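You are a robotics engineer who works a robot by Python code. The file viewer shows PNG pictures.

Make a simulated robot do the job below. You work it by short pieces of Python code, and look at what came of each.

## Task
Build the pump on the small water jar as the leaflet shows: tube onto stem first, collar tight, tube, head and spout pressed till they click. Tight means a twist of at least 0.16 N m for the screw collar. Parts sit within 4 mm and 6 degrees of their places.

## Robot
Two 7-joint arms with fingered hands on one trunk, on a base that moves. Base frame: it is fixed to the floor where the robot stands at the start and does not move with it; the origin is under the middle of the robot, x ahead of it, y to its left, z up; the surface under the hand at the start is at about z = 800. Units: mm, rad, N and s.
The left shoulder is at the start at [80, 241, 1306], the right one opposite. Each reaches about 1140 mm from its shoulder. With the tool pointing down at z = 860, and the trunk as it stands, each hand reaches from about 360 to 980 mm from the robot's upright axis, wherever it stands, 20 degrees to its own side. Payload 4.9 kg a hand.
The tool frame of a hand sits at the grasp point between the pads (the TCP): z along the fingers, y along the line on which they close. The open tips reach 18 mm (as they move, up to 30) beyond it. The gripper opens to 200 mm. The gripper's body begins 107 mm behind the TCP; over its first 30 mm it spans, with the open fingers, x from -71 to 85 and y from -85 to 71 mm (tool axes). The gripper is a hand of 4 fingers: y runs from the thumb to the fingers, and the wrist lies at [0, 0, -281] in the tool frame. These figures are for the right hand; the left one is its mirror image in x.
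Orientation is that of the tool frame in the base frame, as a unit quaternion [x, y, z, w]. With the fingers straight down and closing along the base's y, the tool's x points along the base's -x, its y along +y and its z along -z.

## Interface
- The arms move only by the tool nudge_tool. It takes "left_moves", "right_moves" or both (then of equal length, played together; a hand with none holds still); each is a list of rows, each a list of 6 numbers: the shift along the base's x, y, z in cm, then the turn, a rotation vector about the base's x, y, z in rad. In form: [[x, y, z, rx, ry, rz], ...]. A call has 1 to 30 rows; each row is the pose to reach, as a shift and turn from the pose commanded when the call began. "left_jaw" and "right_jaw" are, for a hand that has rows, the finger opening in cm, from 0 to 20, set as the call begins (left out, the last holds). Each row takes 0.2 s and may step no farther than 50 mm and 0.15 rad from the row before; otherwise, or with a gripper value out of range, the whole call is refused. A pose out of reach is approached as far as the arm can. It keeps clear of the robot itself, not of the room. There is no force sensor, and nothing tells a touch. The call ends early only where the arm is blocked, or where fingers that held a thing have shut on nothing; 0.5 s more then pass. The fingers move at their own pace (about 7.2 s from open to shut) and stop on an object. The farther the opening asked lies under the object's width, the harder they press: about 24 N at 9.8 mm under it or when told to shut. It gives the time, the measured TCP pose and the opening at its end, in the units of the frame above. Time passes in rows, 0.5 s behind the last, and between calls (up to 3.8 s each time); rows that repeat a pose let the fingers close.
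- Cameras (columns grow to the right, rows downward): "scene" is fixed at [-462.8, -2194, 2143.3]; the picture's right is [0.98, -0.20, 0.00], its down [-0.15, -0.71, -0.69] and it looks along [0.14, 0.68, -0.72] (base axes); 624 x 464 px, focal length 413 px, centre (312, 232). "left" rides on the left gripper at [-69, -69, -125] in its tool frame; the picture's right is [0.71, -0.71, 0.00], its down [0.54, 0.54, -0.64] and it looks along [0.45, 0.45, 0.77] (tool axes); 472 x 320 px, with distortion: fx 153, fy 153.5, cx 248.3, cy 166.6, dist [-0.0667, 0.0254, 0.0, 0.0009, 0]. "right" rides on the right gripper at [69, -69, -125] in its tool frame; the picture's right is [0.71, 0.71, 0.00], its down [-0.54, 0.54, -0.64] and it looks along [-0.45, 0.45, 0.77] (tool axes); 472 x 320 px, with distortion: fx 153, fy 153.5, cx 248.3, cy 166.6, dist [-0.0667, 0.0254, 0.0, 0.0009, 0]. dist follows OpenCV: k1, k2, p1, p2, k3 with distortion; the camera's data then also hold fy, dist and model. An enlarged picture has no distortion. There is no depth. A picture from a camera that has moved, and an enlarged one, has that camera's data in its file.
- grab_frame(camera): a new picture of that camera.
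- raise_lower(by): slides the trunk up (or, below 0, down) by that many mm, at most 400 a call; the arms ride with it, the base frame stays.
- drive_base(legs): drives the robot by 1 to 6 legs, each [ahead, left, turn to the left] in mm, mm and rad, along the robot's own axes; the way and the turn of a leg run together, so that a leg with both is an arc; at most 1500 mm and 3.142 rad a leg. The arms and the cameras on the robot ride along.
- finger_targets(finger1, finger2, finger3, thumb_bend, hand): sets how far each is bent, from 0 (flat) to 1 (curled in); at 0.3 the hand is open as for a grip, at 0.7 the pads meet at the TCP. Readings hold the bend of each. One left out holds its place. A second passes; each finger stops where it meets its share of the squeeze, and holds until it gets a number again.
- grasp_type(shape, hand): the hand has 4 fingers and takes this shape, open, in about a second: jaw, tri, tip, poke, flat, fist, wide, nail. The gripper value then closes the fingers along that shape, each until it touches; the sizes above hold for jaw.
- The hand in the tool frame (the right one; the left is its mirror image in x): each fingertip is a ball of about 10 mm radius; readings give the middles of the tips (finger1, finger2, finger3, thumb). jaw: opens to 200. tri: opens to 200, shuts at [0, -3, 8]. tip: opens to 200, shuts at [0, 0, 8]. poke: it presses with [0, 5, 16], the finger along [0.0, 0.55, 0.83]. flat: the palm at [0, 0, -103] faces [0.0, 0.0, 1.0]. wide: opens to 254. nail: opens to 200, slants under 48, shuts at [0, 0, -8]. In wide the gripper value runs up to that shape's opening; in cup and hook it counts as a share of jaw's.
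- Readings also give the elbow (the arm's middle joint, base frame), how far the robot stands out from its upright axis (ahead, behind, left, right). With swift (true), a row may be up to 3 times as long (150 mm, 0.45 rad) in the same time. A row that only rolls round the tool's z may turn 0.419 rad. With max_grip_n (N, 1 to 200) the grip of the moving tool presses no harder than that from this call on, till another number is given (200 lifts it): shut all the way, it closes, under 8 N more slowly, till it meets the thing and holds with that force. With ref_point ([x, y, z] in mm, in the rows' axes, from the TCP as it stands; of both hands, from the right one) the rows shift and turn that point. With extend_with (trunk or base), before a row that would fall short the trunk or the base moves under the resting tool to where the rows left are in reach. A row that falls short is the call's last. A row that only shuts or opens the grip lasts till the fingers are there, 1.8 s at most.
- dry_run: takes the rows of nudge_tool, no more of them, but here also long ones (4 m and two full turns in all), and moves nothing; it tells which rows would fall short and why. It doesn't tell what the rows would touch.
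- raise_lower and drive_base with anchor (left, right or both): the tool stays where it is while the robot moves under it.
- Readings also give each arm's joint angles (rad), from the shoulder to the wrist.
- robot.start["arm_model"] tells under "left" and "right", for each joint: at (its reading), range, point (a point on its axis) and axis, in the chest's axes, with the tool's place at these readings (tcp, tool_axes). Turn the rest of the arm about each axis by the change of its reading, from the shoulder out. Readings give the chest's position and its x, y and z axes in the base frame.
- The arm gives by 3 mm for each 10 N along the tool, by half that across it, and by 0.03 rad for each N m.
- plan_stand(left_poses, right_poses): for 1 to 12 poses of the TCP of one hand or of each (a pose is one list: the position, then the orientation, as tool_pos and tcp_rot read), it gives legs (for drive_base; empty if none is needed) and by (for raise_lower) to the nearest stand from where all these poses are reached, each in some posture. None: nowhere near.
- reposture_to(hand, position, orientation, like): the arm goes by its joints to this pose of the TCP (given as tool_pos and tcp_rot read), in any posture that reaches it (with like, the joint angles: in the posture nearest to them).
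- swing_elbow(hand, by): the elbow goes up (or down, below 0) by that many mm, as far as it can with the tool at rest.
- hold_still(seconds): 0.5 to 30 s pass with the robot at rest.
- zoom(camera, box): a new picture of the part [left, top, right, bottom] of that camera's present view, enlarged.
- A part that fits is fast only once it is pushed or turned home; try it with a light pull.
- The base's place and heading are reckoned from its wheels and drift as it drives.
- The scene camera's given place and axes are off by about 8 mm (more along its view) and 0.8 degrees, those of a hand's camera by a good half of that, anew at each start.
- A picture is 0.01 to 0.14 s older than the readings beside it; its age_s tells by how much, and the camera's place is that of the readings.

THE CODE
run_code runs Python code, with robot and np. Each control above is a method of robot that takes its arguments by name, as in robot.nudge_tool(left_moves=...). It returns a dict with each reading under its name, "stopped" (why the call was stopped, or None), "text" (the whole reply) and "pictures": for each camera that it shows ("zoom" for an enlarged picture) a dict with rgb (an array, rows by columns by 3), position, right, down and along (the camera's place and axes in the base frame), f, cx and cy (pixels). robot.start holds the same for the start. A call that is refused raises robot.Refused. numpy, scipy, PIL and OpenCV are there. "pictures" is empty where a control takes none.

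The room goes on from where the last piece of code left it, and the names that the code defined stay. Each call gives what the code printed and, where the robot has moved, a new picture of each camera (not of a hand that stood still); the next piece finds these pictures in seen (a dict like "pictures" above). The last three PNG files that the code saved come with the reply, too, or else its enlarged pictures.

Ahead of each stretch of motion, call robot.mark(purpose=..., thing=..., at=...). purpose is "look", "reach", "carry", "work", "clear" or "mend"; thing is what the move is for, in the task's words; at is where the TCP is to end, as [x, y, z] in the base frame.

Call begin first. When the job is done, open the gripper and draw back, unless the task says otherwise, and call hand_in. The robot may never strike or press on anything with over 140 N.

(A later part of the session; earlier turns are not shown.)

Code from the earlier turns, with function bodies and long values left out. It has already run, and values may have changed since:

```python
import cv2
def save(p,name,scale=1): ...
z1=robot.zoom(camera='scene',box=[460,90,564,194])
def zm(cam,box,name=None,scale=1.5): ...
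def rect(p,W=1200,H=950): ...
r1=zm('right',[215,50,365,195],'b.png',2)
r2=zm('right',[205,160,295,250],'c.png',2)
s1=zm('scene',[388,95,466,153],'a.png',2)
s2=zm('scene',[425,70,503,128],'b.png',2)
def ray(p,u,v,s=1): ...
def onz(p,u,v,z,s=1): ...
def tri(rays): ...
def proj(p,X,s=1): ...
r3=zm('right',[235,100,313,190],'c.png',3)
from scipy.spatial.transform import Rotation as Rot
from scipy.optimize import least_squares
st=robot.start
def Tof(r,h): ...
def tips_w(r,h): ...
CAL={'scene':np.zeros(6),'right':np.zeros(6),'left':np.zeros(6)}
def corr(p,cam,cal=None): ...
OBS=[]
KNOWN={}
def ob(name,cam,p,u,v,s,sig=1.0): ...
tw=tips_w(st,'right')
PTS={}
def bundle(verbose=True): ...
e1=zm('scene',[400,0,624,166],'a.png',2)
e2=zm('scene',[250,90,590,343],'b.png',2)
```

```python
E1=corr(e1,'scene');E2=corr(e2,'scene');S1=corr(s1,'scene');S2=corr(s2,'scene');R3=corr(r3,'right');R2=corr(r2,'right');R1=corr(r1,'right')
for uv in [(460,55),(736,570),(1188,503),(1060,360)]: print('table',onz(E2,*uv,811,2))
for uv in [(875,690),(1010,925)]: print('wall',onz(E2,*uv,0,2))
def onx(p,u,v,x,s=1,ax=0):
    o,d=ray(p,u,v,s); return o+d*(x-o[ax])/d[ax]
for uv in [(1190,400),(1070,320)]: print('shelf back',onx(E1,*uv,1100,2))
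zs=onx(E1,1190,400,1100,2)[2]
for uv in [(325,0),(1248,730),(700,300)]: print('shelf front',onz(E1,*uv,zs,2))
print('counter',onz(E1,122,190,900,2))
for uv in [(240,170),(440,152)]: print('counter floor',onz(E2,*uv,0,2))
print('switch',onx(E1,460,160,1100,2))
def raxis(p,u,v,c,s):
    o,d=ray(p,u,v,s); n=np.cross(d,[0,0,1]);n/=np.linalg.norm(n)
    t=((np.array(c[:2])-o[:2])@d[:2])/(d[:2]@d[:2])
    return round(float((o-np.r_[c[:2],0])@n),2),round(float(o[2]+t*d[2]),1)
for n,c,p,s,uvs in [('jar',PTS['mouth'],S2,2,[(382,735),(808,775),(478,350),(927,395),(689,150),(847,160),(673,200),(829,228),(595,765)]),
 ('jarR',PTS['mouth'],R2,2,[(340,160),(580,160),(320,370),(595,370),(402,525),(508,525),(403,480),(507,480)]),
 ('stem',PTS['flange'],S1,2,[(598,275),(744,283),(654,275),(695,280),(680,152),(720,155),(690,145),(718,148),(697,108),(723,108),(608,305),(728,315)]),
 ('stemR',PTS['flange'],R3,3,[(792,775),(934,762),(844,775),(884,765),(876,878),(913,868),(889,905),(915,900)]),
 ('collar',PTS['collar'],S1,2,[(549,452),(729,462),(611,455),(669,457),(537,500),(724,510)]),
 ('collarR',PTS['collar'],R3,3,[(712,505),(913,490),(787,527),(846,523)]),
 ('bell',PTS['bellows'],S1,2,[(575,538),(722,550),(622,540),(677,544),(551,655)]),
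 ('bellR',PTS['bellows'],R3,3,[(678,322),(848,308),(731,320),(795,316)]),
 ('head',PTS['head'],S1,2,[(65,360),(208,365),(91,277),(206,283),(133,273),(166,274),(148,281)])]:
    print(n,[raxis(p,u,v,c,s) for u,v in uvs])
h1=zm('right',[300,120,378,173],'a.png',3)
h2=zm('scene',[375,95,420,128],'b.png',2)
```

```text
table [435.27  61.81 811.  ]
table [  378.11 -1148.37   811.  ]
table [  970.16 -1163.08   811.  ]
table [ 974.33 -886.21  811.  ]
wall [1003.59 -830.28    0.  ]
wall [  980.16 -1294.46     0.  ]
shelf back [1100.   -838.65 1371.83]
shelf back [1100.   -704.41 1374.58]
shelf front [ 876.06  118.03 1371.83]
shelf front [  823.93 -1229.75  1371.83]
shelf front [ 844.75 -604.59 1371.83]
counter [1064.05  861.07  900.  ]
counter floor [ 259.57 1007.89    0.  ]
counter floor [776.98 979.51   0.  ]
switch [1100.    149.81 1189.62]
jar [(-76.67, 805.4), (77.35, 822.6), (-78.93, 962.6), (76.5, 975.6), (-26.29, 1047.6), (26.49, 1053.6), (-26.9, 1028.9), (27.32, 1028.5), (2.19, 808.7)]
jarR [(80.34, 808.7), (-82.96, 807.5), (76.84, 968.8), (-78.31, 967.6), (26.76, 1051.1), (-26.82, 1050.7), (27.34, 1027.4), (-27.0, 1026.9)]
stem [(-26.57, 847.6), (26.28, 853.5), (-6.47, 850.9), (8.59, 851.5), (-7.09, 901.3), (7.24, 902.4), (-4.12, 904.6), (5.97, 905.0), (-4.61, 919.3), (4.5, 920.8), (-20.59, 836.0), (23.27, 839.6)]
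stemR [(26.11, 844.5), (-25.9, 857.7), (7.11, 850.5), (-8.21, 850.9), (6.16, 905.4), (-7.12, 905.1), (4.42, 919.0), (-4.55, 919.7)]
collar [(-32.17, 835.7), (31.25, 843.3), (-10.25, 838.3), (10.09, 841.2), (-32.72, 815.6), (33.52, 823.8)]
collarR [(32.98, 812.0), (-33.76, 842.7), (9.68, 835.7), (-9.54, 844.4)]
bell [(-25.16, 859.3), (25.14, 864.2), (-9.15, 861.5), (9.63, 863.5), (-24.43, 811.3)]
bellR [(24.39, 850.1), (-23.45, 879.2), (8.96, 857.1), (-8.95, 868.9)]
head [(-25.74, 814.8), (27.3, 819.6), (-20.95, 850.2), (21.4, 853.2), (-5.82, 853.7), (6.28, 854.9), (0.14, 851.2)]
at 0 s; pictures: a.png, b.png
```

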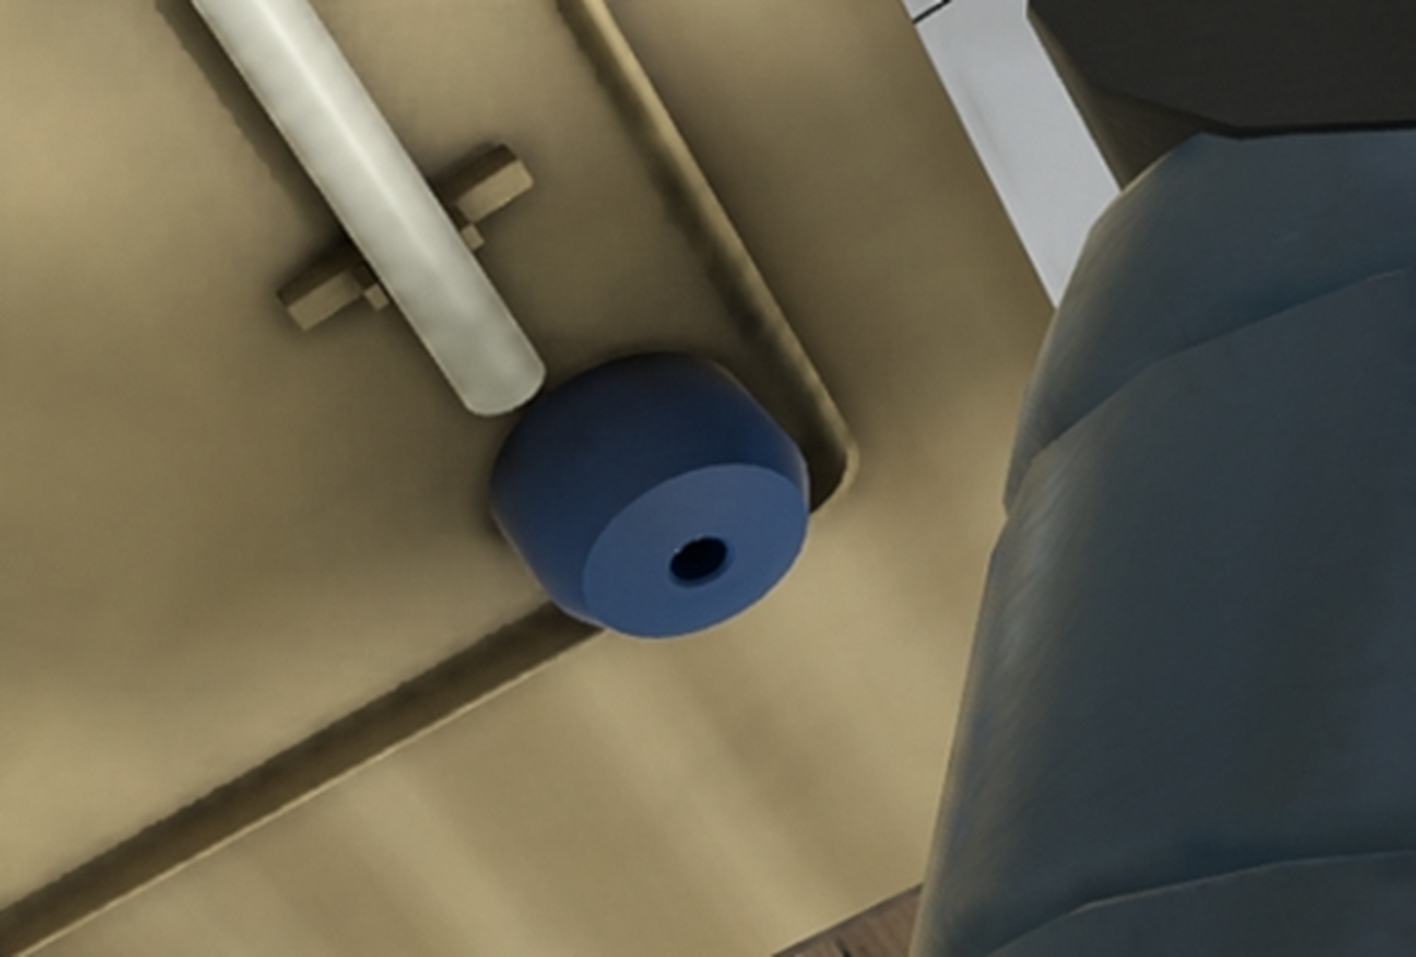

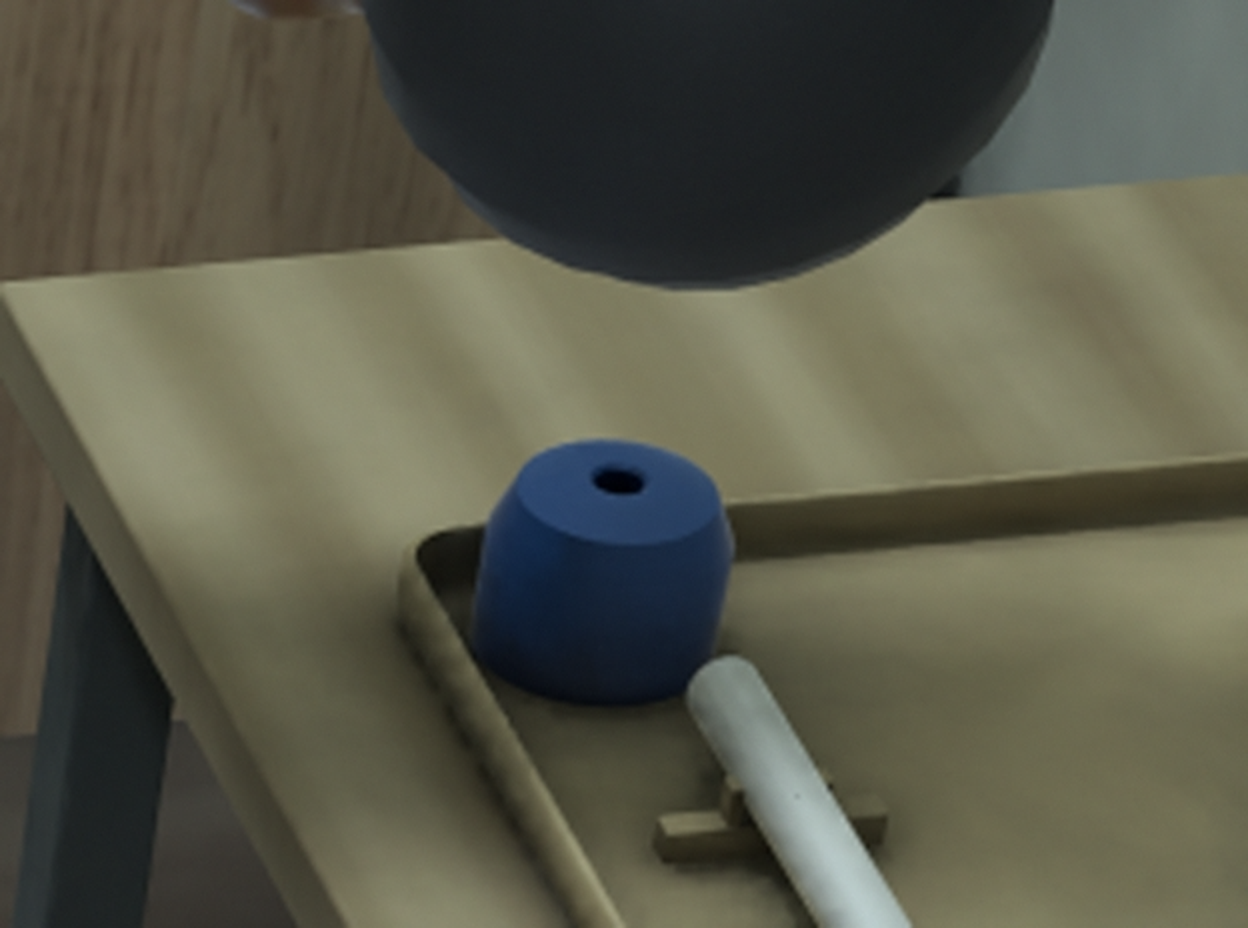

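```python
def onplane(p,u,v,p0,n,s):
    o,d=ray(p,u,v,s); n=np.array(n,float); return o+d*((np.array(p0)-o)@n)/(d@n)
for wx in (990,1013):
    w=lambda u,v: onplane(E1,u,v,[wx,-886,0],[1,-0.048,0],2)
    zs=w(1190,400)[2]; print(wx,zs,'corner',onz(E1,325,0,zs,2),'shadow',w(555,210),w(555,405))
    c=onz(E1,325,0,zs,2); print(raxis(E1,321,17,c,2))
print('table far edge',onz(S1,0,143,811,2),onz(S1,600,88,811,2),onz(S1,1040,50,811,2),onz(R3,1100,955,811,3),onz(R3,1416,800,811,3),onz(R2,600,355,811,2))
print('table back edge',onz(R2,90,78,811,2),onz(R2,330,238,811,2))
print('tray rim',[onz(S1,u,v,826,2) for u,v in [(40,303),(300,281),(560,254),(745,241),(1146,785),(350,876)]])
print('tray rim R',[onz(R3,u,v,826,3) for u,v in [(810,878),(1000,783),(1340,595),(165,290)]])
AM=st['arm_model']
def fk(h,q,chest=None):
    m=AM[h];R=np.eye(3);t=np.zeros(3);pts=[]
    for i in range(7):
        a=np.array(m['axis'][i]);a/=np.linalg.norm(a);p=np.array(m['point'][i])
        pts.append(R@p+t)
        Ri=Rot.from_rotvec(a*(q[i]-m['at'][i])).as_matrix()
        t=R@(p-Ri@p)+t;R=R@Ri
    c=np.array(st['chest position']) if chest is None else np.array(chest)
    return R@np.array(m['tcp'])+t+c,R@np.array(m['tool_axes']).T,np.array(pts)+c
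def ik(h,P,R,q0,chest=None,w=0.02):
    lo,hi=np.array(AM[h]['range']).T
    def f(q):
        p,r,_=fk(h,q,chest)
        return np.r_[(p-P)/100,Rot.from_matrix(r@R.T).as_rotvec()*3,w*(q-q0)]
    s=least_squares(f,np.clip(q0,lo+.03,hi-.03),bounds=(lo+.02,hi-.02))
    return s.x,np.linalg.norm(s.fun[:6]),fk(h,s.x,chest)[2][3]
print(fk('left',st['left_joint angles']))
def Rz(d): return Rot.from_euler('z',d,degrees=True).as_matrix()
def Rx(d): return Rot.from_euler('x',d,degrees=True).as_matrix()
def Ry(d): return Rot.from_euler('y',d,degrees=True).as_matrix()
D0=np.diag([-1.,1,-1])
rng=np.random.default_rng(0)
def allik(h,P,R,chest=None,n=12):
    lo,hi=np.array(AM[h]['range']).T;out=[]
    for i in range(n):
        q,e,el=ik(h,np.array(P,float),R,rng.uniform(lo,hi)*0.7,chest,w=0.005)
        if e<0.01: out.append((q,el))
    for q,el in sorted(out,key=lambda a:a[0][2]): print('  ',q,el.round())
for yaw in (-137,-47,43,133):
    print('tube yaw',yaw); allik('left',[514,-300,842],Rz(yaw)@D0,n=8)
```

```text
990 1427.3749721974073 corner [ 779.8   -48.42 1427.37] shadow [1025.78 -140.51 1251.95] [1020.86 -243.07 1103.24]
(-0.05, 1412.9)
1013 1415.5160955477918 corner [ 800.35  -12.88 1415.52] shadow [1050.42 -106.5  1237.18] [1045.41 -210.76 1086.01]
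(-0.05, 1400.8)
table far edge [518.35  57.51 811.  ] [768.47  47.77 811.  ] [954.69  38.73 811.  ] [706.45  50.45 811.  ] [560.92  55.77 811.  ] [971.06  37.35 811.  ]
table back edge [1004.02 -416.39  811.  ] [1014.94 -210.16  811.  ]
tray rim [array([481.99, -85.09, 826.  ]), array([584.44, -90.92, 826.  ]), array([689.23, -93.33, 826.  ]), array([762.59, -99.39, 826.  ]), array([ 748.44, -469.37,  826.  ]), array([ 458.75, -461.85,  826.  ])]
tray rim R [array([763.61, -99.99, 826.  ]), array([675.54, -90.95, 826.  ]), array([535.43, -84.9 , 826.  ]), array([ 748.35, -466.21,  826.  ])]
(array([ 542.6 ,  441.42, 1157.92]), array([[-1.  ,  0.  ,  0.01],
       [ 0.  ,  1.  , -0.  ],
       [-0.01, -0.  , -1.  ]]), array([[  78.9 ,  240.9 , 1416.4 ],
       [  79.4 ,  240.6 , 1306.1 ],
       [ 195.07,  172.65, 1306.77],
       [ 484.91,   48.13, 1320.96],
       [ 530.34,  172.14, 1362.71],
       [ 540.19,  442.14, 1438.62],
       [ 540.84,  441.96, 1368.62]]))
tube yaw -137
   [-0.26  1.51 -1.93  1.38  1.58 -1.21  0.82] [ 500.   89. 1267.]
   [ 1.57 -1.13 -1.71  1.38 -1.11 -1.62 -0.58] [ 121. -167. 1122.]
   [-0.57  0.71 -0.53  1.38  0.37 -1.99  0.32] [338.  52. 991.]
   [-0.57  0.71 -0.53  1.38  0.37 -1.99  0.32] [338.  52. 991.]
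   [-1.58  1.18  1.5   1.38 -1.17 -1.57 -0.61] [ 119. -175. 1140.]
   [-1.34  1.8   2.4   1.38 -2.07 -0.86 -0.57] [ 209. -183. 1378.]
tube yaw -47
   [ 1.58 -1.1  -1.75  1.37 -1.08 -1.64  1.  ] [ 123. -162. 1112.]
   [-0.57  0.71 -0.53  1.38  0.37 -1.99  1.89] [338.  52. 991.]
   [-0.57  0.71 -0.53  1.38  0.37 -1.99  1.89] [338.  52. 991.]
   [-0.57  0.71 -0.53  1.38  0.37 -1.99  1.89] [338.  52. 991.]
   [-1.23  0.71  0.54  1.37  2.77  1.99 -1.75] [209. -52. 991.]
tube yaw 43
   [ 1.57 -1.13 -1.71  1.37  2.03  1.62 -0.58] [ 121. -167. 1122.]
   [ 1.57 -1.13 -1.71  1.38 -1.11 -1.62  2.56] [ 121. -167. 1122.]
   [-0.51  0.73 -0.64  1.38  0.45 -1.97 -2.77] [352.  61. 998.]
   [-1.27  0.73  0.62  1.37  2.71  1.97 -0.21] [200. -61. 996.]
   [-1.46  0.88  1.02  1.38 -0.75 -1.85  2.73] [ 154. -112. 1038.]
   [-1.58  1.22  1.55  1.38 -1.22 -1.53  2.52] [ 118. -180. 1153.]
   [-1.33  1.8   2.41  1.37  1.05  0.85 -0.56] [ 212. -182. 1381.]
tube yaw 133
   [-0.35  0.84 -0.95  1.38  0.69 -1.88 -1.05] [ 397.   87. 1029.]
   [-0.57  0.71 -0.53  1.38 -2.77  1.99  1.9 ] [338.  52. 991.]
   [-0.57  0.71 -0.53  1.38 -2.77  1.99  1.9 ] [338.  52. 991.]
   [-0.57  0.71 -0.53  1.38 -2.77  1.99  1.9 ] [338.  52. 991.]
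   [-1.57  1.14  1.44  1.38 -1.12 -1.61 -2.16] [ 121. -168. 1124.]
   [-1.48  1.62  2.09  1.37  1.4   1.08  0.91] [ 157. -202. 1310.]
at 0 s; pictures: none, as the robot has not moved
```

```python
g=zm('scene',[420,15,500,95],'a.png',2)
G=corr(g,'scene')
p0,_=Tof(st,'right')
for uv in [(124,296),(197,168),(780,230),(779,108)]: print(onx(S2,*uv,p0[1]-13,2,ax=1)-p0)
print('jar profile',[raxis(S2,u,v,PTS['mouth'],2) for u,v in [(490,318),(520,280),(560,252),(915,325),(885,280),(855,248)]])
l1=zm('left',[40,30,220,280],'b.png',3)
# overlay of rings on jar
im=cv2.resize(r2['rgb'],None,fx=3,fy=3,interpolation=cv2.INTER_CUBIC)
def ring(c,r,z,n=72): 
    a=np.linspace(0,2*np.pi,n,endpoint=False); return np.c_[c[0]+r*np.cos(a),c[1]+r*np.sin(a),np.full(n,z)]
def dots(im,p,X,s,col=(255,0,0),r=1):
    for u,v in np.atleast_2d(proj(p,X,s)):
        if abs(u)<5000 and abs(v)<5000: cv2.circle(im,(int(round(u-.5)),int(round(v-.5))),r,col,-1)
for r,z in [(74,811),(77,968),(72,988),(58,1007),(40,1021),(27,1027),(27,1051)]: dots(im,R2,ring(PTS['mouth'],r,z),3)
save(im,'c.png')
```

```text
[-107.74  -13.     20.96]
[-93.51 -13.    59.05]
[103.63 -13.    19.09]
[ 91.26 -13.    58.43]
jar profile [(-77.73, 975.3), (-70.96, 991.1), (-59.95, 1003.6), (65.28, 999.8), (50.87, 1013.8), (37.83, 1023.1)]
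at 0 s; pictures: a.png, b.png, c.png
```

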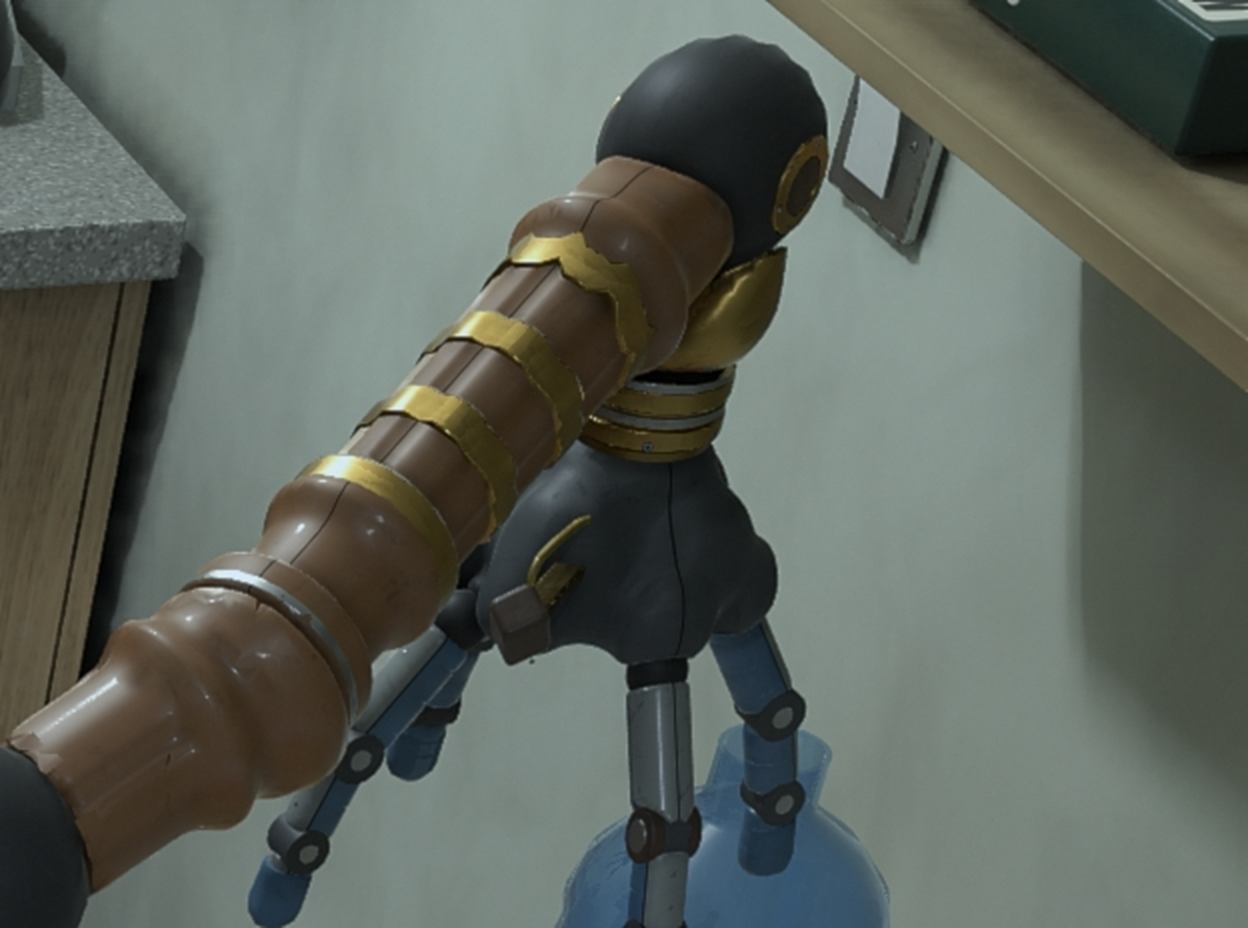

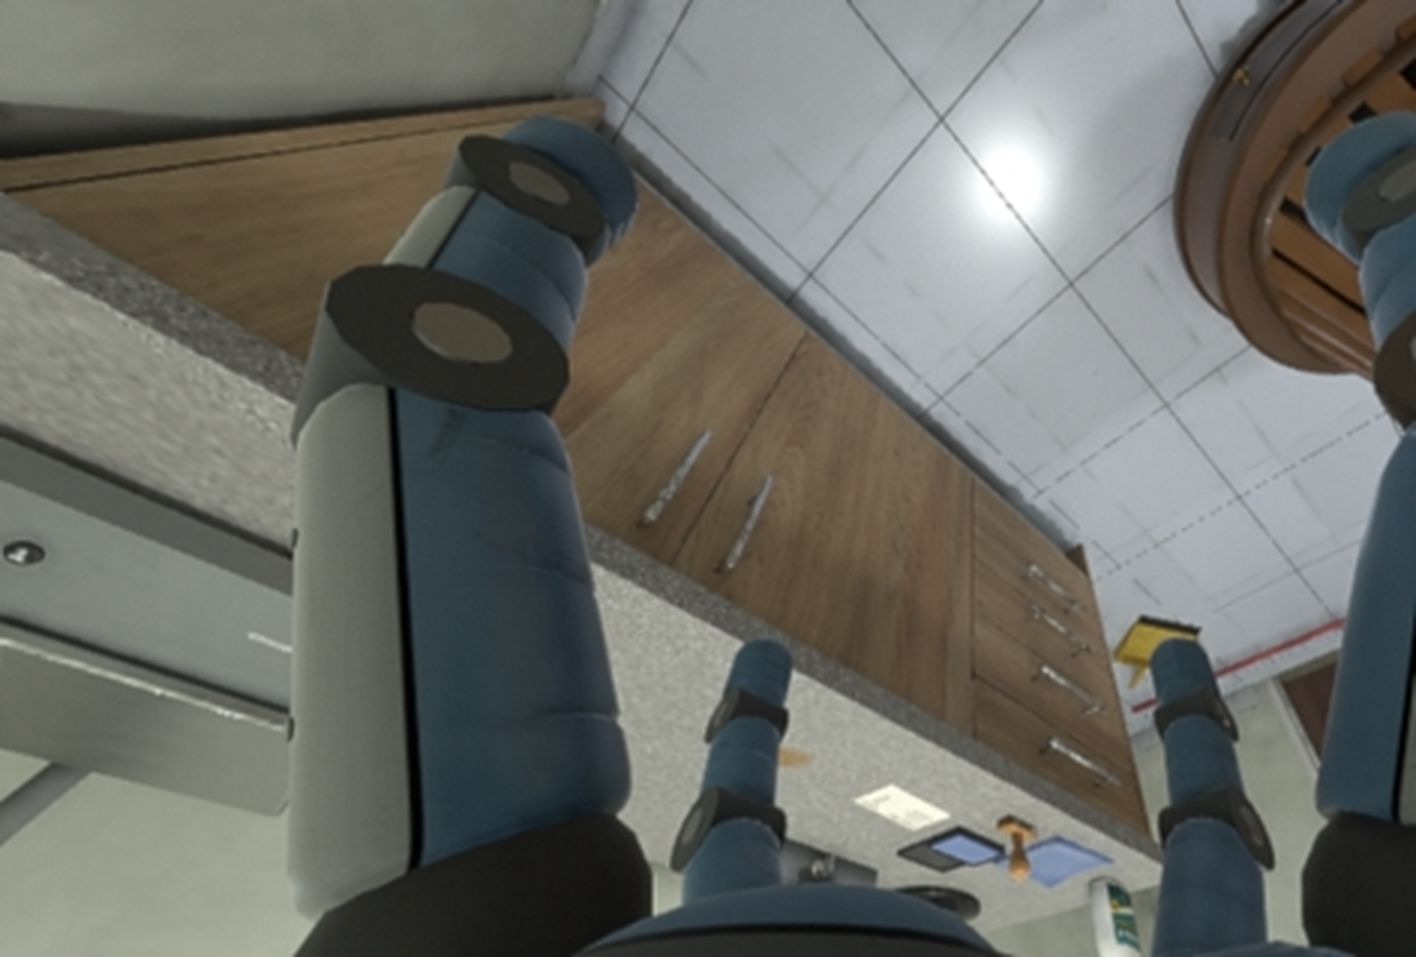

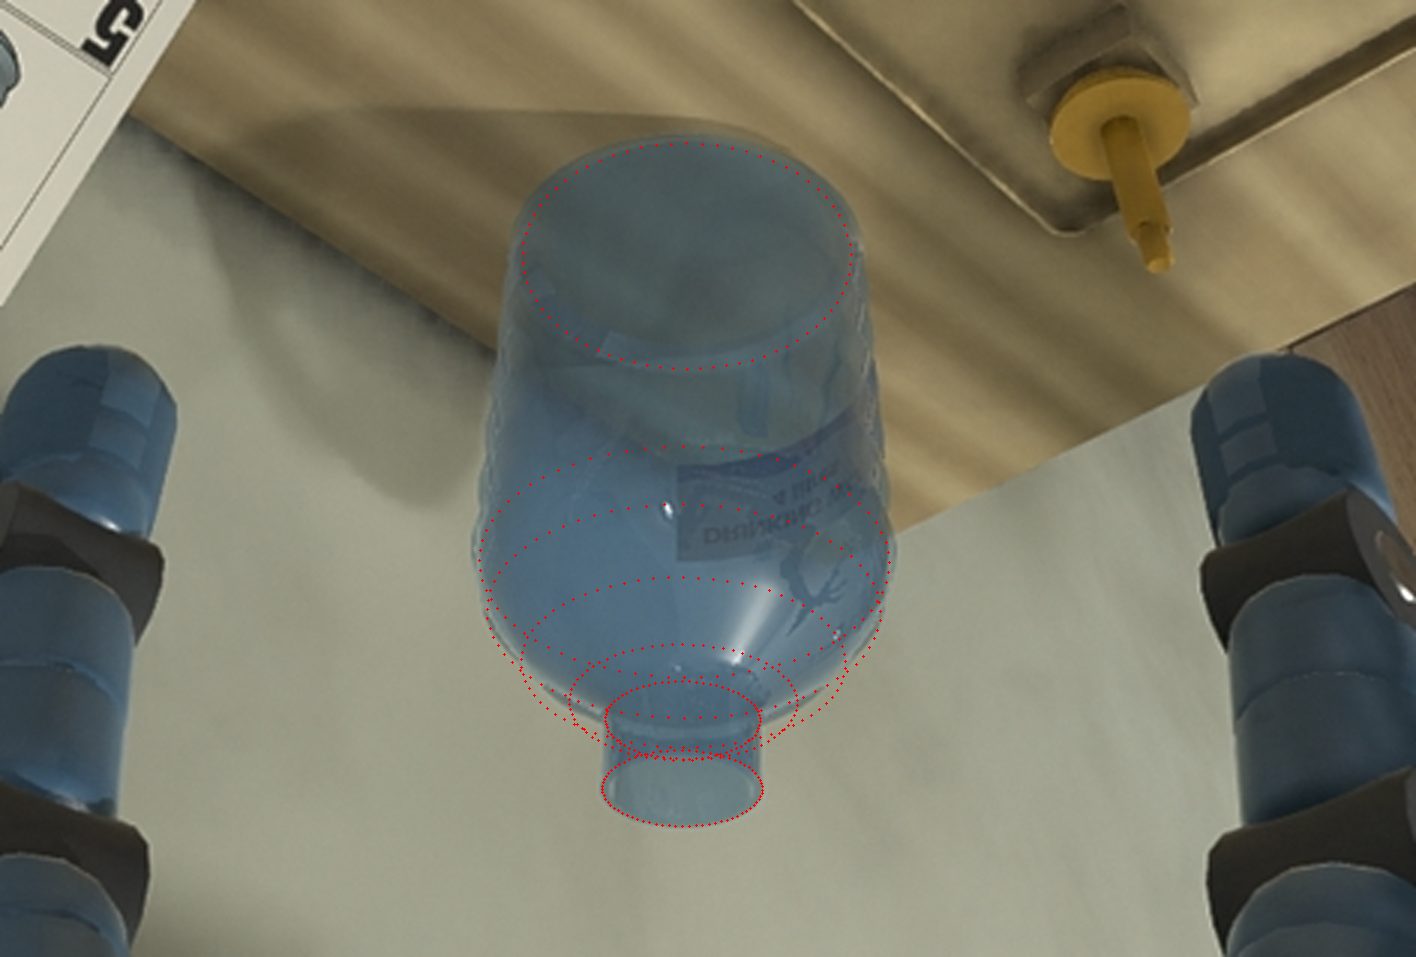

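```python
RT=Rz(-137.3)@D0
def RH(a): return Rz(a)@Rx(-90)@Rz(2.3)@RT
print(RH(0), RH(0)@[-69,-69,-125])
q=np.array([-0.26,1.3,-1.6,1.5,1.3,-1.5,0.8])
for P,R in [([530,-200,1030],RT),([514,-300,842],RT),([514,-300,900],RT),([560,-150,1020],Rx(-45)@RT),([620,-20,950],RH(20)),([700,100,950],RH(20)),([865,-80,925],RH(20)),([904,-191,919],RH(20)),([850,-30,925],RH(20)),([660,-8,919],RH(20))]:
    q,e,el=ik('left',np.array(P,float),R,q); print(P,q,round(e,4),el.round())
q=np.array(st['right_joint angles'])
for P,R in [([701,-158,1000],D0),([701,-158,874],D0),([620,-20,1080],D0),([620,-200,1200],D0),([660,-8,1330],D0),([660,-8,1075],D0)]:
    q,e,el=ik('right',np.array(P,float),R,q); print(P,q,round(e,4),el.round())
import inspect
print([m for m in dir(robot) if not m.startswith('_')])
print(robot.dry_run(right_moves=[[10.6,33.9,-18,0,0,0],[10.6,33.9,-30.6,0,0,0],[2.5,47.7,-10,0,0,0],[6.5,48.9,15,0,0,0]])['text'])
print(robot.dry_run(left_moves=[[-2,-64,-12,0,0,-2.39],[-3.4,-74,-31,0,0,-2.39]])['text'])
```

```text
[[ 0.71  0.71  0.  ]
 [ 0.   -0.   -1.  ]
 [-0.71  0.71 -0.  ]] [-97.58 125.     0.  ]
[530, -200, 1030] [ 0.03  1.46 -1.46  1.7   1.48 -1.7   0.83] 0.0001 [ 526.  212. 1262.]
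[514, -300, 842] [-0.21  1.27 -1.61  1.38  1.29 -1.48  0.78] 0.0001 [ 488.  111. 1173.]
[514, -300, 900] [-0.2   1.33 -1.57  1.43  1.34 -1.54  0.8 ] 0.0 [ 498.  114. 1202.]
[560, -150, 1020] [ 0.58  1.03 -1.39  2.03  1.33 -1.19  0.49] 0.0002 [ 427.  417. 1082.]
[620, -20, 950] [ 1.45  0.38 -1.74  1.9   1.73 -0.84 -0.46] 0.0006 [141. 392. 888.]
[700, 100, 950] [ 1.23  0.54 -1.42  1.65  2.01 -0.97 -0.61] 0.0002 [198. 447. 926.]
[865, -80, 925] [ 0.41  0.75 -1.07  1.03  2.31 -0.78 -0.91] 0.0005 [389. 336. 995.]
[904, -191, 919] [ 0.05  0.88 -0.9   0.65  2.46 -0.79 -1.1 ] 0.0004 [ 442.  225. 1041.]
[850, -30, 925] [ 0.54  0.73 -1.12  1.11  2.28 -0.83 -0.88] 0.0003 [366. 369. 985.]
[660, -8, 919] [ 1.22  0.64 -1.76  1.73  2.17 -0.62 -0.75] 0.0004 [210. 471. 943.]
[701, -158, 1000] [ 0.66  1.29 -1.37  1.71  1.32 -1.8  -0.58] 0.0001 [ 447. -474. 1195.]
[701, -158, 874] [ 0.68  1.17 -1.51  1.65  1.17 -1.66 -0.63] 0.0 [ 426. -468. 1135.]
[620, -20, 1080] [ 0.45  1.39 -1.3   1.84  1.47 -1.88 -0.22] 0.0001 [ 495. -397. 1239.]
[620, -200, 1200] [ 0.77  1.53 -1.14  1.9   1.68 -1.99 -0.43] 0.0001 [ 427. -525. 1310.]
[660, -8, 1330] [ 0.34  1.82 -1.17  1.46  1.8  -1.99 -0.34] 0.0002 [ 497. -347. 1435.]
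[660, -8, 1075] [ 0.42  1.52 -1.42  1.71  1.54 -1.73 -0.29] 0.0001 [ 504. -387. 1291.]
['Refused', 'start']
every row is in reach
right fingertips at the last pose, as now bent (base frame): [[548.0, -7.0, 1322.0], [657.0, 102.0, 1322.0], [766.0, -7.0, 1323.0], [657.0, -117.0, 1323.0]]
every row is in reach
left fingertips at the last pose, as now bent (base frame): [[432.0, -374.0, 836.0], [588.0, -379.0, 836.0], [593.0, -224.0, 836.0], [437.0, -219.0, 836.0]]
at 0 s; pictures: scene
```

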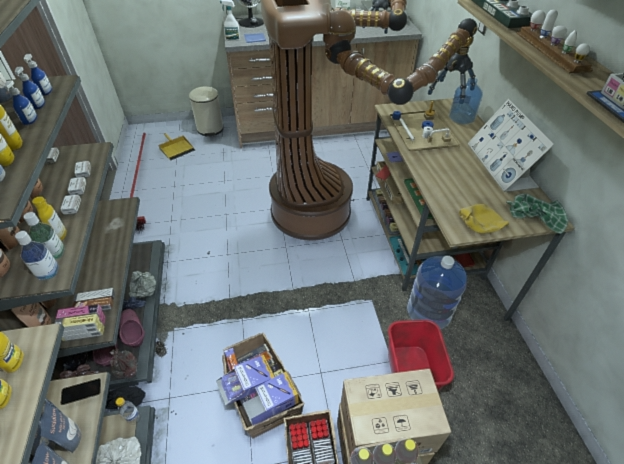

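```python
q0=np.array(st['left_joint angles'])
Pt=np.array([525,-130,1060.])
qt,e,el=ik('left',Pt,RT,np.array([0.1,1.35,-1.46,1.7,1.48,-1.7,0.83]));print(qt,e,el)
for t in np.linspace(0,1,11):
    p,R,pts=fk('left',q0+(qt-q0)*t); print(round(t,1),p.round(),R[:,2],pts[3].round(),pts[5].round())
```

```text
[ 0.17  1.45 -1.4   1.86  1.51 -1.77  0.85] 3.1725450813295215e-05 [ 524.77  277.07 1260.62]
0.0 [ 543.  441. 1158.] [ 0.01 -0.   -1.  ] [ 485.   48. 1321.] [ 540.  442. 1439.]
0.1 [ 627.  491. 1290.] [ 0.41  0.22 -0.89] [ 496.   73. 1325.] [ 513.  428. 1539.]
0.2 [ 681.  489. 1454.] [ 0.71  0.36 -0.6 ] [ 504.   96. 1328.] [ 482.  387. 1623.]
0.3 [ 706.  420. 1611.] [ 0.9   0.35 -0.26] [ 511.  117. 1329.] [ 453.  322. 1685.]
0.4 [ 709.  289. 1720.] [ 0.98  0.18 -0.  ] [ 516.  138. 1327.] [ 433.  239. 1721.]
0.5 [ 703.  123. 1751.] [ 0.99 -0.09  0.09] [ 521.  158. 1322.] [ 424.  148. 1726.]
0.6 [ 692.  -39. 1694.] [ 0.94 -0.34 -0.02] [ 524.  179. 1314.] [ 428.   57. 1700.]
0.7 [ 675. -161. 1562.] [ 0.82 -0.49 -0.29] [ 527.  200. 1304.] [ 444.  -24. 1644.]
0.8 [ 646. -216. 1386.] [ 0.63 -0.46 -0.62] [ 528.  224. 1291.] [ 469.  -86. 1561.]
0.9 [ 597. -200. 1207.] [ 0.35 -0.28 -0.89] [ 528.  249. 1277.] [ 498. -123. 1458.]
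1.0 [ 525. -130. 1060.] [-0.  0. -1.] [ 525.  277. 1261.] [ 525. -130. 1341.]
at 0 s; pictures: none, as the robot has not moved
```

```python
def quat(R): return Rot.from_matrix(R).as_quat().tolist()
CMD={h:Tof(st,h) for h in ('left','right')}
CMD['right']=(CMD['right'][0],D0.copy())
Pt=np.array([518,-180,1050.])
qt,e,el=ik('left',Pt,RT,np.array([0.0,1.25,-1.25,1.75,1.3,-1.85,0.7]));print(qt,e,el)
robot.mark(purpose='reach',thing='tube',at=[514,-300,842])
try:
    r=robot.reposture_to(hand='left',position=Pt.tolist(),orientation=quat(RT),like=qt.tolist())
    print(r['text']); CMD['left']=(Pt,RT); LAST=r
except robot.Refused as ex: print('refused',ex)
```

```text
[ 0.02  1.28 -1.24  1.77  1.33 -1.94  0.83] 2.8296094229304076e-05 [ 512.5   210.58 1190.92]
refused it found no way there; nothing moved
at 0 s; pictures: scene
```

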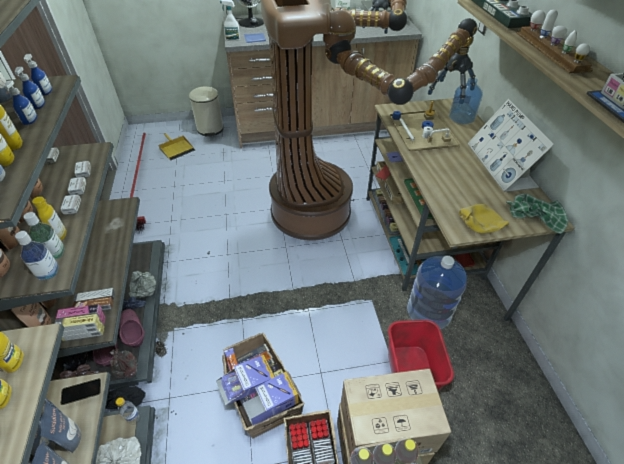

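```python
def row(h,P,R):
    p0,R0=CMD[h]; return list(np.r_[(np.array(P,float)-p0)/10,Rot.from_matrix(R@R0.T).as_rotvec()])
seq=[([518,-180,1050],RT),([514,-300,842],RT),([514,-300,900],RT),([560,-150,1020],Rx(-45)@RT),([620,-20,950],RH(20)),([700,100,950],RH(20)),([865,-80,925],RH(20)),([904,-191,919],RH(20)),([850,-30,925],RH(20)),([660,-8,919],RH(20))]
d=robot.dry_run(left_moves=[row('left',*s) for s in seq]); print({k:v for k,v in d.items() if k!='pictures'})
# min-norm IK prediction along the straight way
from scipy.spatial.transform import Slerp
def sim(h,q,way,n=12,chest=None):
    q=np.array(q); p,R,_=fk(h,q,chest)
    for P,R1 in way:
        sl=Slerp([0,1],Rot.from_matrix([R,R1]))
        for t in np.linspace(0,1,n+1)[1:]:
            q,e,el=ik(h,p+(np.array(P)-p)*t,sl(t).as_matrix(),q,chest)
        print(np.round(P),q,round(e,3),el.round()); p=np.array(P,float);R=R1
    return q
sim('left',q0,seq)
```

```text
{'stopped': None, 'text': 'left hand would fall short: row 4, 5, 6, 10 (row 4: the arm would meet the other arm; short by 24.0 mm and 0.087 rad; another posture of the arm reaches the last pose; with extend_with the robot looks for a place from which the rows are in reach)\nleft fingertips at the last pose, as now bent (base frame): [[588.0, -41.0, 997.0], [734.0, 12.0, 997.0], [735.0, 12.0, 842.0], [588.0, -41.0, 842.0]]', 'left hand would fall short': 'row 4, 5, 6, 10 (row 4: the arm would meet the other arm; short by 24.0 mm and 0.087 rad; another posture of the arm reaches the last pose; with extend_with the robot looks for a place from which the rows are in reach)', 'left fingertips at the last pose, as now bent (base frame)': [[588.0, -41.0, 997.0], [734.0, 12.0, 997.0], [735.0, 12.0, 842.0], [588.0, -41.0, 842.0]]}
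[ 518 -180 1050] [-1.58  1.39  1.36  1.77 -1.44 -1.81 -0.98] 0.0 [ 114. -202. 1236.]
[ 514 -300  842] [-1.58  1.22  1.54  1.38 -1.22 -1.53 -0.62] 0.0 [ 118. -180. 1153.]
[ 514 -300  900] [-1.59  1.28  1.5   1.43 -1.27 -1.6  -0.65] 0.0 [ 114. -189. 1180.]
[ 560 -150 1020] [-1.35  1.46  1.7   2.03 -0.78 -1.99 -1.4 ] 0.0 [ 217. -183. 1252.]
[620 -20 950] [-0.58  1.7   2.55  1.92 -0.75 -1.99 -2.05] 0.408 [ 467.   16. 1332.]
[700 100 950] [-0.27  1.66  2.55  1.66 -0.95 -1.99 -2.01] 0.234 [ 518.  145. 1313.]
[865 -80 925] [-0.39  1.46  2.55  1.03 -0.61 -1.63 -1.65] 0.0 [ 496.   94. 1225.]
[ 904 -191  919] [-0.42  1.34  2.55  0.65 -0.55 -1.35 -1.54] 0.0 [ 480.   87. 1172.]
[850 -30 925] [-0.37  1.46  2.49  1.11 -0.6  -1.74 -1.66] 0.0 [ 500.  104. 1226.]
[660  -8 919] [-0.52  1.6   2.55  1.74 -0.7  -1.99 -1.99] 0.276 [ 480.   38. 1285.]
at 0 s; pictures: scene
```

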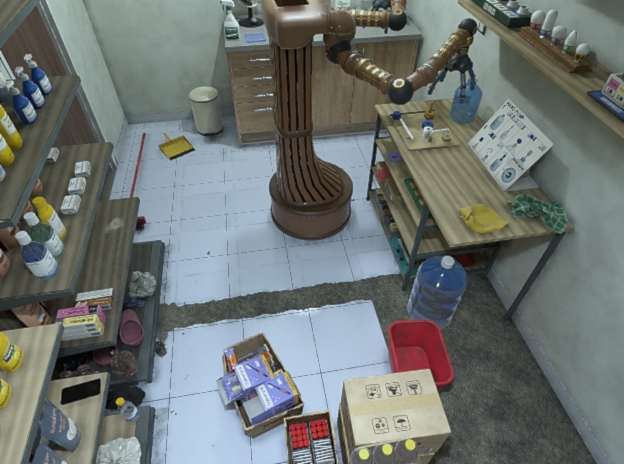

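```python
def dev(h,qa,qb):
    ps=[fk(h,qa+(qb-qa)*t) for t in np.linspace(0,1,21)]
    P=np.array([p[0] for p in ps]);a,b=P[0],P[-1]
    t=np.clip((P-a)@(b-a)/((b-a)@(b-a)),0,1)
    return np.linalg.norm(P-a-np.outer(t,b-a),axis=1).max(),min(a[2],b[2])-P[:,2].min(),P[:,0].max()
res=[]
for P in ([540,100,960],[540,0,980],[540,-100,980],[540,200,900],[540,-180,980]):
  for tilt in (0,10,20):
    for j3 in (-0.3,-0.6,-0.9):
        R=Ry(-tilt)@RT
        lo,hi=np.array(AM['left']['range']).T
        def f(q):
            p,r,_=fk('left',q); return np.r_[(p-P)/100,Rot.from_matrix(r@R.T).as_rotvec()*3,q[2]-j3]
        s=least_squares(f,[0,0.7,j3,1.7,0.5,-1.8,0.8],bounds=(lo+.02,hi-.02))
        if s.cost<1e-5: print(P,tilt,s.x,np.round(dev('left',q0,s.x)),fk('left',s.x)[2][3].round())
```

```text
at 0 s; pictures: none, as the robot has not moved
```

```python
for P in ([620,200,950],[620,100,980],[620,0,1020],[640,250,850],[600,-100,1020]):
  for tilt in (20,35,50):
    for j3 in (0,-0.4,-0.8):
        R=Ry(-tilt)@Rz(-100)@D0
        lo,hi=np.array(AM['left']['range']).T
        def f(q):
            p,r,_=fk('left',q); return np.r_[(p-P)/100,Rot.from_matrix(r@R.T).as_rotvec()*3,q[2]-j3]
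        s=least_squares(f,[0,0.7,j3,1.7,0.5,-1.8,0.8],bounds=(lo+.02,hi-.02))
        if s.cost<1e-5: print(P,tilt,s.x,np.round(dev('left',q0,s.x)),fk('left',s.x)[2][3].round())
```

```text
[620, 200, 950] 35 [-0.11  0.14 -0.    2.37 -0.07 -1.91 -0.11] [139.   0. 693.] [185. 229. 870.]
[620, 200, 950] 35 [ 0.27  0.15 -0.4   2.37 -0.03 -1.91 -0.05] [179.   0. 697.] [188. 253. 870.]
[620, 200, 950] 35 [ 0.64  0.2  -0.8   2.37  0.03 -1.91  0.04] [237.   0. 699.] [192. 285. 874.]
[620, 200, 950] 50 [-0.12 -0.06 -0.    2.45 -0.1  -1.52 -0.09] [144.   0. 693.] [ 95. 238. 857.]
[620, 200, 950] 50 [ 0.29 -0.07 -0.4   2.45 -0.1  -1.52 -0.12] [196.   0. 688.] [ 94. 227. 857.]
[620, 200, 950] 50 [ 0.71 -0.09 -0.8   2.45 -0.11 -1.51 -0.16] [251.   0. 674.] [ 92. 210. 858.]
[620, 100, 980] 35 [-0.36  0.24  0.    2.33 -0.22 -1.99  0.03] [153.   0. 704.] [219. 189. 883.]
[620, 100, 980] 50 [-0.41  0.05 -0.    2.42 -0.31 -1.64  0.07] [150.   0. 703.] [140. 214. 862.]
[620, 100, 980] 50 [-0.02  0.06 -0.4   2.42 -0.3  -1.65  0.1 ] [171.   0. 707.] [144. 223. 862.]
[620, 100, 980] 50 [ 0.37  0.07 -0.8   2.42 -0.29 -1.66  0.13] [219.   0. 707.] [149. 234. 862.]
[620, 0, 1020] 50 [-0.64  0.22 -0.    2.33 -0.48 -1.77  0.17] [165.   0. 710.] [193. 157. 880.]
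[620, 0, 1020] 50 [-0.27  0.24 -0.4   2.33 -0.43 -1.81  0.25] [204.   0. 719.] [215. 186. 882.]
[620, 0, 1020] 50 [ 0.08  0.31 -0.8   2.33 -0.36 -1.85  0.37] [248.   0. 726.] [246. 223. 889.]
[640, 250, 850] 20 [ 0.02  0.19 -0.    2.09  0.01 -1.94 -0.19] [169.   0. 724.] [205. 242. 875.]
[640, 250, 850] 20 [ 0.38  0.2  -0.4   2.09  0.07 -1.93 -0.11] [197.   0. 730.] [205. 272. 876.]
[640, 250, 850] 20 [ 0.73  0.25 -0.8   2.09  0.16 -1.92 -0.01] [252.   0. 737.] [206. 311. 881.]
[640, 250, 850] 35 [ 0.02  0.01 -0.    2.22  0.01 -1.62 -0.2 ] [174.   0. 720.] [128. 241. 860.]
[640, 250, 850] 35 [ 0.42  0.01 -0.4   2.22  0.01 -1.62 -0.19] [211.   0. 714.] [128. 243. 860.]
[640, 250, 850] 35 [ 0.82  0.02 -0.8   2.22  0.02 -1.62 -0.18] [262.   0. 701.] [127. 246. 860.]
[640, 250, 850] 50 [ 0.03 -0.17 -0.    2.26  0.02 -1.23 -0.2 ] [191.   0. 725.] [ 48. 239. 858.]
[640, 250, 850] 50 [ 0.48 -0.18 -0.4   2.26  0.02 -1.23 -0.29] [238.   0. 708.] [ 50. 205. 859.]
[640, 250, 850] 50 [ 0.96 -0.26 -0.8   2.26  0.01 -1.23 -0.44] [291.   0. 667.] [ 57. 152. 866.]
[600, -100, 1020] 50 [-0.84  0.31 -0.    2.19 -0.62 -1.78  0.3 ] [184.   0. 717.] [199. 109. 894.]
[600, -100, 1020] 50 [-0.49  0.33 -0.4   2.19 -0.54 -1.85  0.4 ] [229.   0. 729.] [235. 140. 897.]
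[600, -100, 1020] 50 [-0.16  0.42 -0.8   2.19 -0.43 -1.92  0.55] [281.   0. 737.] [282. 178. 910.]
at 0 s; pictures: none, as the robot has not moved
```

```python
def ikj(h,P,R,j3,qg):
    lo,hi=np.array(AM[h]['range']).T
    def f(q):
        p,r,_=fk(h,q); return np.r_[(p-P)/100,Rot.from_matrix(r@R.T).as_rotvec()*3,q[2]-j3]
    s=least_squares(f,qg,bounds=(lo+.02,hi-.02)); return s.x,s.cost
Pm=np.array([590,120,1010.]);Rm=Ry(-47)@Rz(-100)@D0
qm,c=ikj('left',Pm,Rm,-0.3,[0,0.1,-0.3,2.3,-0.3,-1.7,0.1]);print(qm,c,dev('left',q0,qm),dev('left',qm,qt))
TIPS=np.array([[110,0,8],[0,110,8],[-110,0,8],[0,-110,8.]])
for qa,qb in ((q0,qm),(qm,qt)):
  for t in np.linspace(0,1,6):
    p,R,pts=fk('left',qa+(qb-qa)*t);T=p+TIPS@R.T; print(round(t,1),p.round(),R[:,2],pts[3].round(),T.min(0).round(),T.max(0).round())
```

```text
[-0.09  0.1  -0.3   2.52 -0.27 -1.83  0.05] 5.50986329373674e-24 (np.float64(146.52486865339938), np.float64(0.0), np.float64(675.3689153392999)) (np.float64(69.76923675475634), np.float64(0.0), np.float64(611.44316139772))
0.0 [ 543.  441. 1158.] [ 0.01 -0.   -1.  ] [ 485.   48. 1321.] [ 433.  331. 1149.] [ 653.  551. 1151.]
0.2 [ 564.  516. 1209.] [ 0.19  0.39 -0.9 ] [ 487.   85. 1202.] [ 457.  418. 1159.] [ 673.  620. 1245.]
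0.4 [ 607.  512. 1256.] [ 0.38  0.63 -0.67] [ 455.  128. 1087.] [ 508.  440. 1173.] [ 711.  594. 1328.]
0.6 [ 659.  428. 1242.] [ 0.6   0.63 -0.49] [387. 171. 987.] [ 582.  360. 1143.] [ 746.  506. 1333.]
0.8 [ 671.  286. 1146.] [ 0.77  0.39 -0.51] [287. 204. 910.] [ 621.  189. 1048.] [ 734.  390. 1235.]
1.0 [ 590.  120. 1010.] [ 0.73  0.   -0.68] [163. 220. 865.] [522.  12. 925.] [ 670.  228. 1084.]
0.0 [ 590.  120. 1010.] [ 0.73  0.   -0.68] [163. 220. 865.] [522.  12. 925.] [ 670.  228. 1084.]
0.2 [ 611.  -41. 1050.] [ 0.66 -0.32 -0.68] [261. 209. 896.] [ 548. -144.  964.] [ 685.   56. 1125.]
0.4 [ 585. -159. 1073.] [ 0.47 -0.48 -0.74] [348. 202. 948.] [ 518. -246.  993.] [ 660.  -79. 1141.]
0.6 [ 546. -218. 1070.] [ 0.28 -0.45 -0.85] [ 421.  201. 1017.] [ 464. -291. 1006.] [ 632. -151. 1121.]
0.8 [ 520. -220. 1055.] [ 0.12 -0.27 -0.96] [ 476.  204. 1099.] [ 434. -304. 1016.] [ 608. -140. 1078.]
1.0 [ 518. -180. 1050.] [-0. -0. -1.] [ 512.  211. 1191.] [ 437. -261. 1042.] [ 599.  -99. 1042.]
at 0 s; pictures: none, as the robot has not moved
```

```python
robot.mark(purpose='reach',thing='tube',at=[514,-300,842])
try:
    r=robot.reposture_to(hand='left',position=Pm.tolist(),orientation=quat(Rm),like=qm.tolist())
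    CMD['left']=(Pm,Rm); LAST=r
    print(r['stopped'],r['left_joint angles'],r['left_elbow'],r['time_s'])
    lm=robot.grab_frame(camera='left')['pictures']['left']; save(lm,'a.png',2)
    # enlarged pictures of the parts from this point of the way
    LM={}
    for n in ['stemtip','collar','bellows','head','mouth','tubeB']:
        u,v=proj(lm,PTS[n])
        if 0<u<472 and 0<v<320:
            u=np.clip(u,40,432);v=np.clip(v,27,293)
            LM[n]=zm('left',[u-39,v-26,u+39,v+26])
    if r['left_joint angles'][2]<0.2:
        r=robot.reposture_to(hand='left',position=Pt.tolist(),orientation=quat(RT),like=qt.tolist())
        CMD['left']=(Pt,RT); LAST=r
    print(r['text'],LM.keys())
except robot.Refused as ex: print('refused',ex)
```

```text
refused it found no way there; nothing moved
at 0 s; pictures: scene
```

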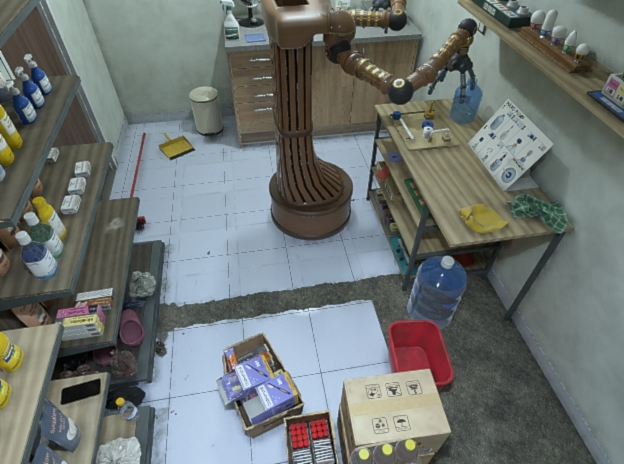

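```python
cands=[([650,120,1010],50,-100,-0.2),([660,160,1000],50,-100,0.0),([680,200,980],50,-70,0.0),([700,220,950],45,-70,0.0),([680,260,900],35,-60,0.0)]
done=False
for P,tilt,yaw,j3 in cands:
    Pm=np.array(P,float);Rm=Ry(-tilt)@Rz(yaw)@D0
    qm,c=ikj('left',Pm,Rm,j3,[0,0.1,-0.3,2.3,-0.3,-1.7,0.1]);print(P,qm,round(c,5),np.round(dev('left',q0,qm)),np.round(dev('left',qm,qt)))
    try:
        r=robot.reposture_to(hand='left',position=Pm.tolist(),orientation=quat(Rm),like=qm.tolist())
        CMD['left']=(Pm,Rm); LAST=r; done=True; print(r['text']); break
    except robot.Refused as ex: print('refused',ex)
```

```text
[650, 120, 1010] [-0.14  0.16 -0.2   2.39 -0.24 -1.71  0.04] 0.0 [171.   0. 716.] [101.   0. 663.]
time_s: 9.5
left_tool_pos: [650.3, 119.9, 1009.2]
left_tcp_rot: [0.695, 0.582, 0.324, 0.271]
left_opening: 200.1
left_shape: jaw
left_bend: [0.3, 0.3, 0.3, 0.3]
left_fingertips: [[-109.9, -0.3, 6.9], [0.3, 109.9, 7.9], [109.5, 0.1, 7.6], [0.4, -110.0, 7.1]]
left_joint angles: [0.899, 0.869, -1.59, 2.407, 0.173, -1.745, 0.902]
left_elbow: [322.7, 482.2, 1018.0]
right_tool_pos: [594.4, -496.8, 1180.3]
right_tcp_rot: [0.0, 1.0, 0.0, -0.001]
right_opening: 199.7
right_shape: jaw
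right_bend: [0.3, 0.3, 0.3, 0.3]
right_fingertips: [[108.5, 1.0, 7.7], [-0.2, 108.9, 8.6], [-109.1, 0.2, 7.8], [0.3, -110.0, 7.7]]
right_joint angles: [1.265, 1.484, -1.134, 1.833, 1.597, -2.012, -1.018]
right_elbow: [251.1, -654.4, 1283.9]
trunk travel left (down, up): [-324.0, 516.0]
robot x, y, heading: [-0.3, 4.5, 0.001]
stands out: [740.0, 300.0, 569.0, 742.0]
chest position: [6.3, -2.3, 1307.3]
chest axes: [[1.0, 0.0, -0.0038], [0.0, 1.0, 0.0013], [0.0038, -0.0013, 1.0]]
at 9 s; pictures: scene, left
```

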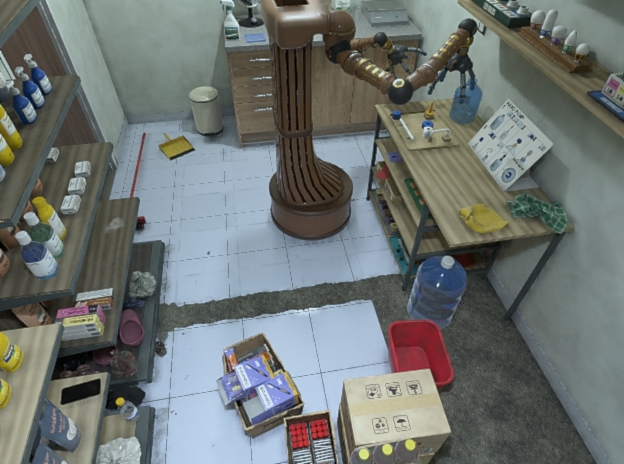

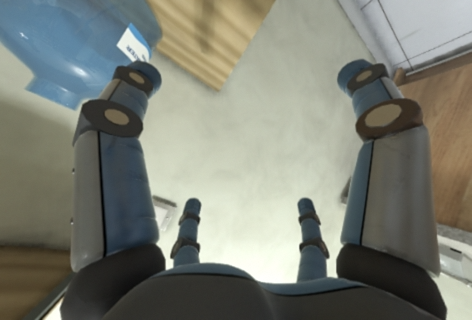

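```python
l0=seen['left']; save(l0,'a.png',3)
l2=zm('left',[0,0,170,115],'b.png',2.5)
s3=zm('scene',[365,25,443,83],'c.png',2)
rL1=LAST
print(proj(corr(s3,'scene'),tips_w(LAST,'left'),2))
```

```text
[[786.93 852.06]
 [951.04 474.37]
 [654.44 526.41]
 [498.43 884.7 ]]
at 9 s; pictures: a.png, b.png, c.png
```

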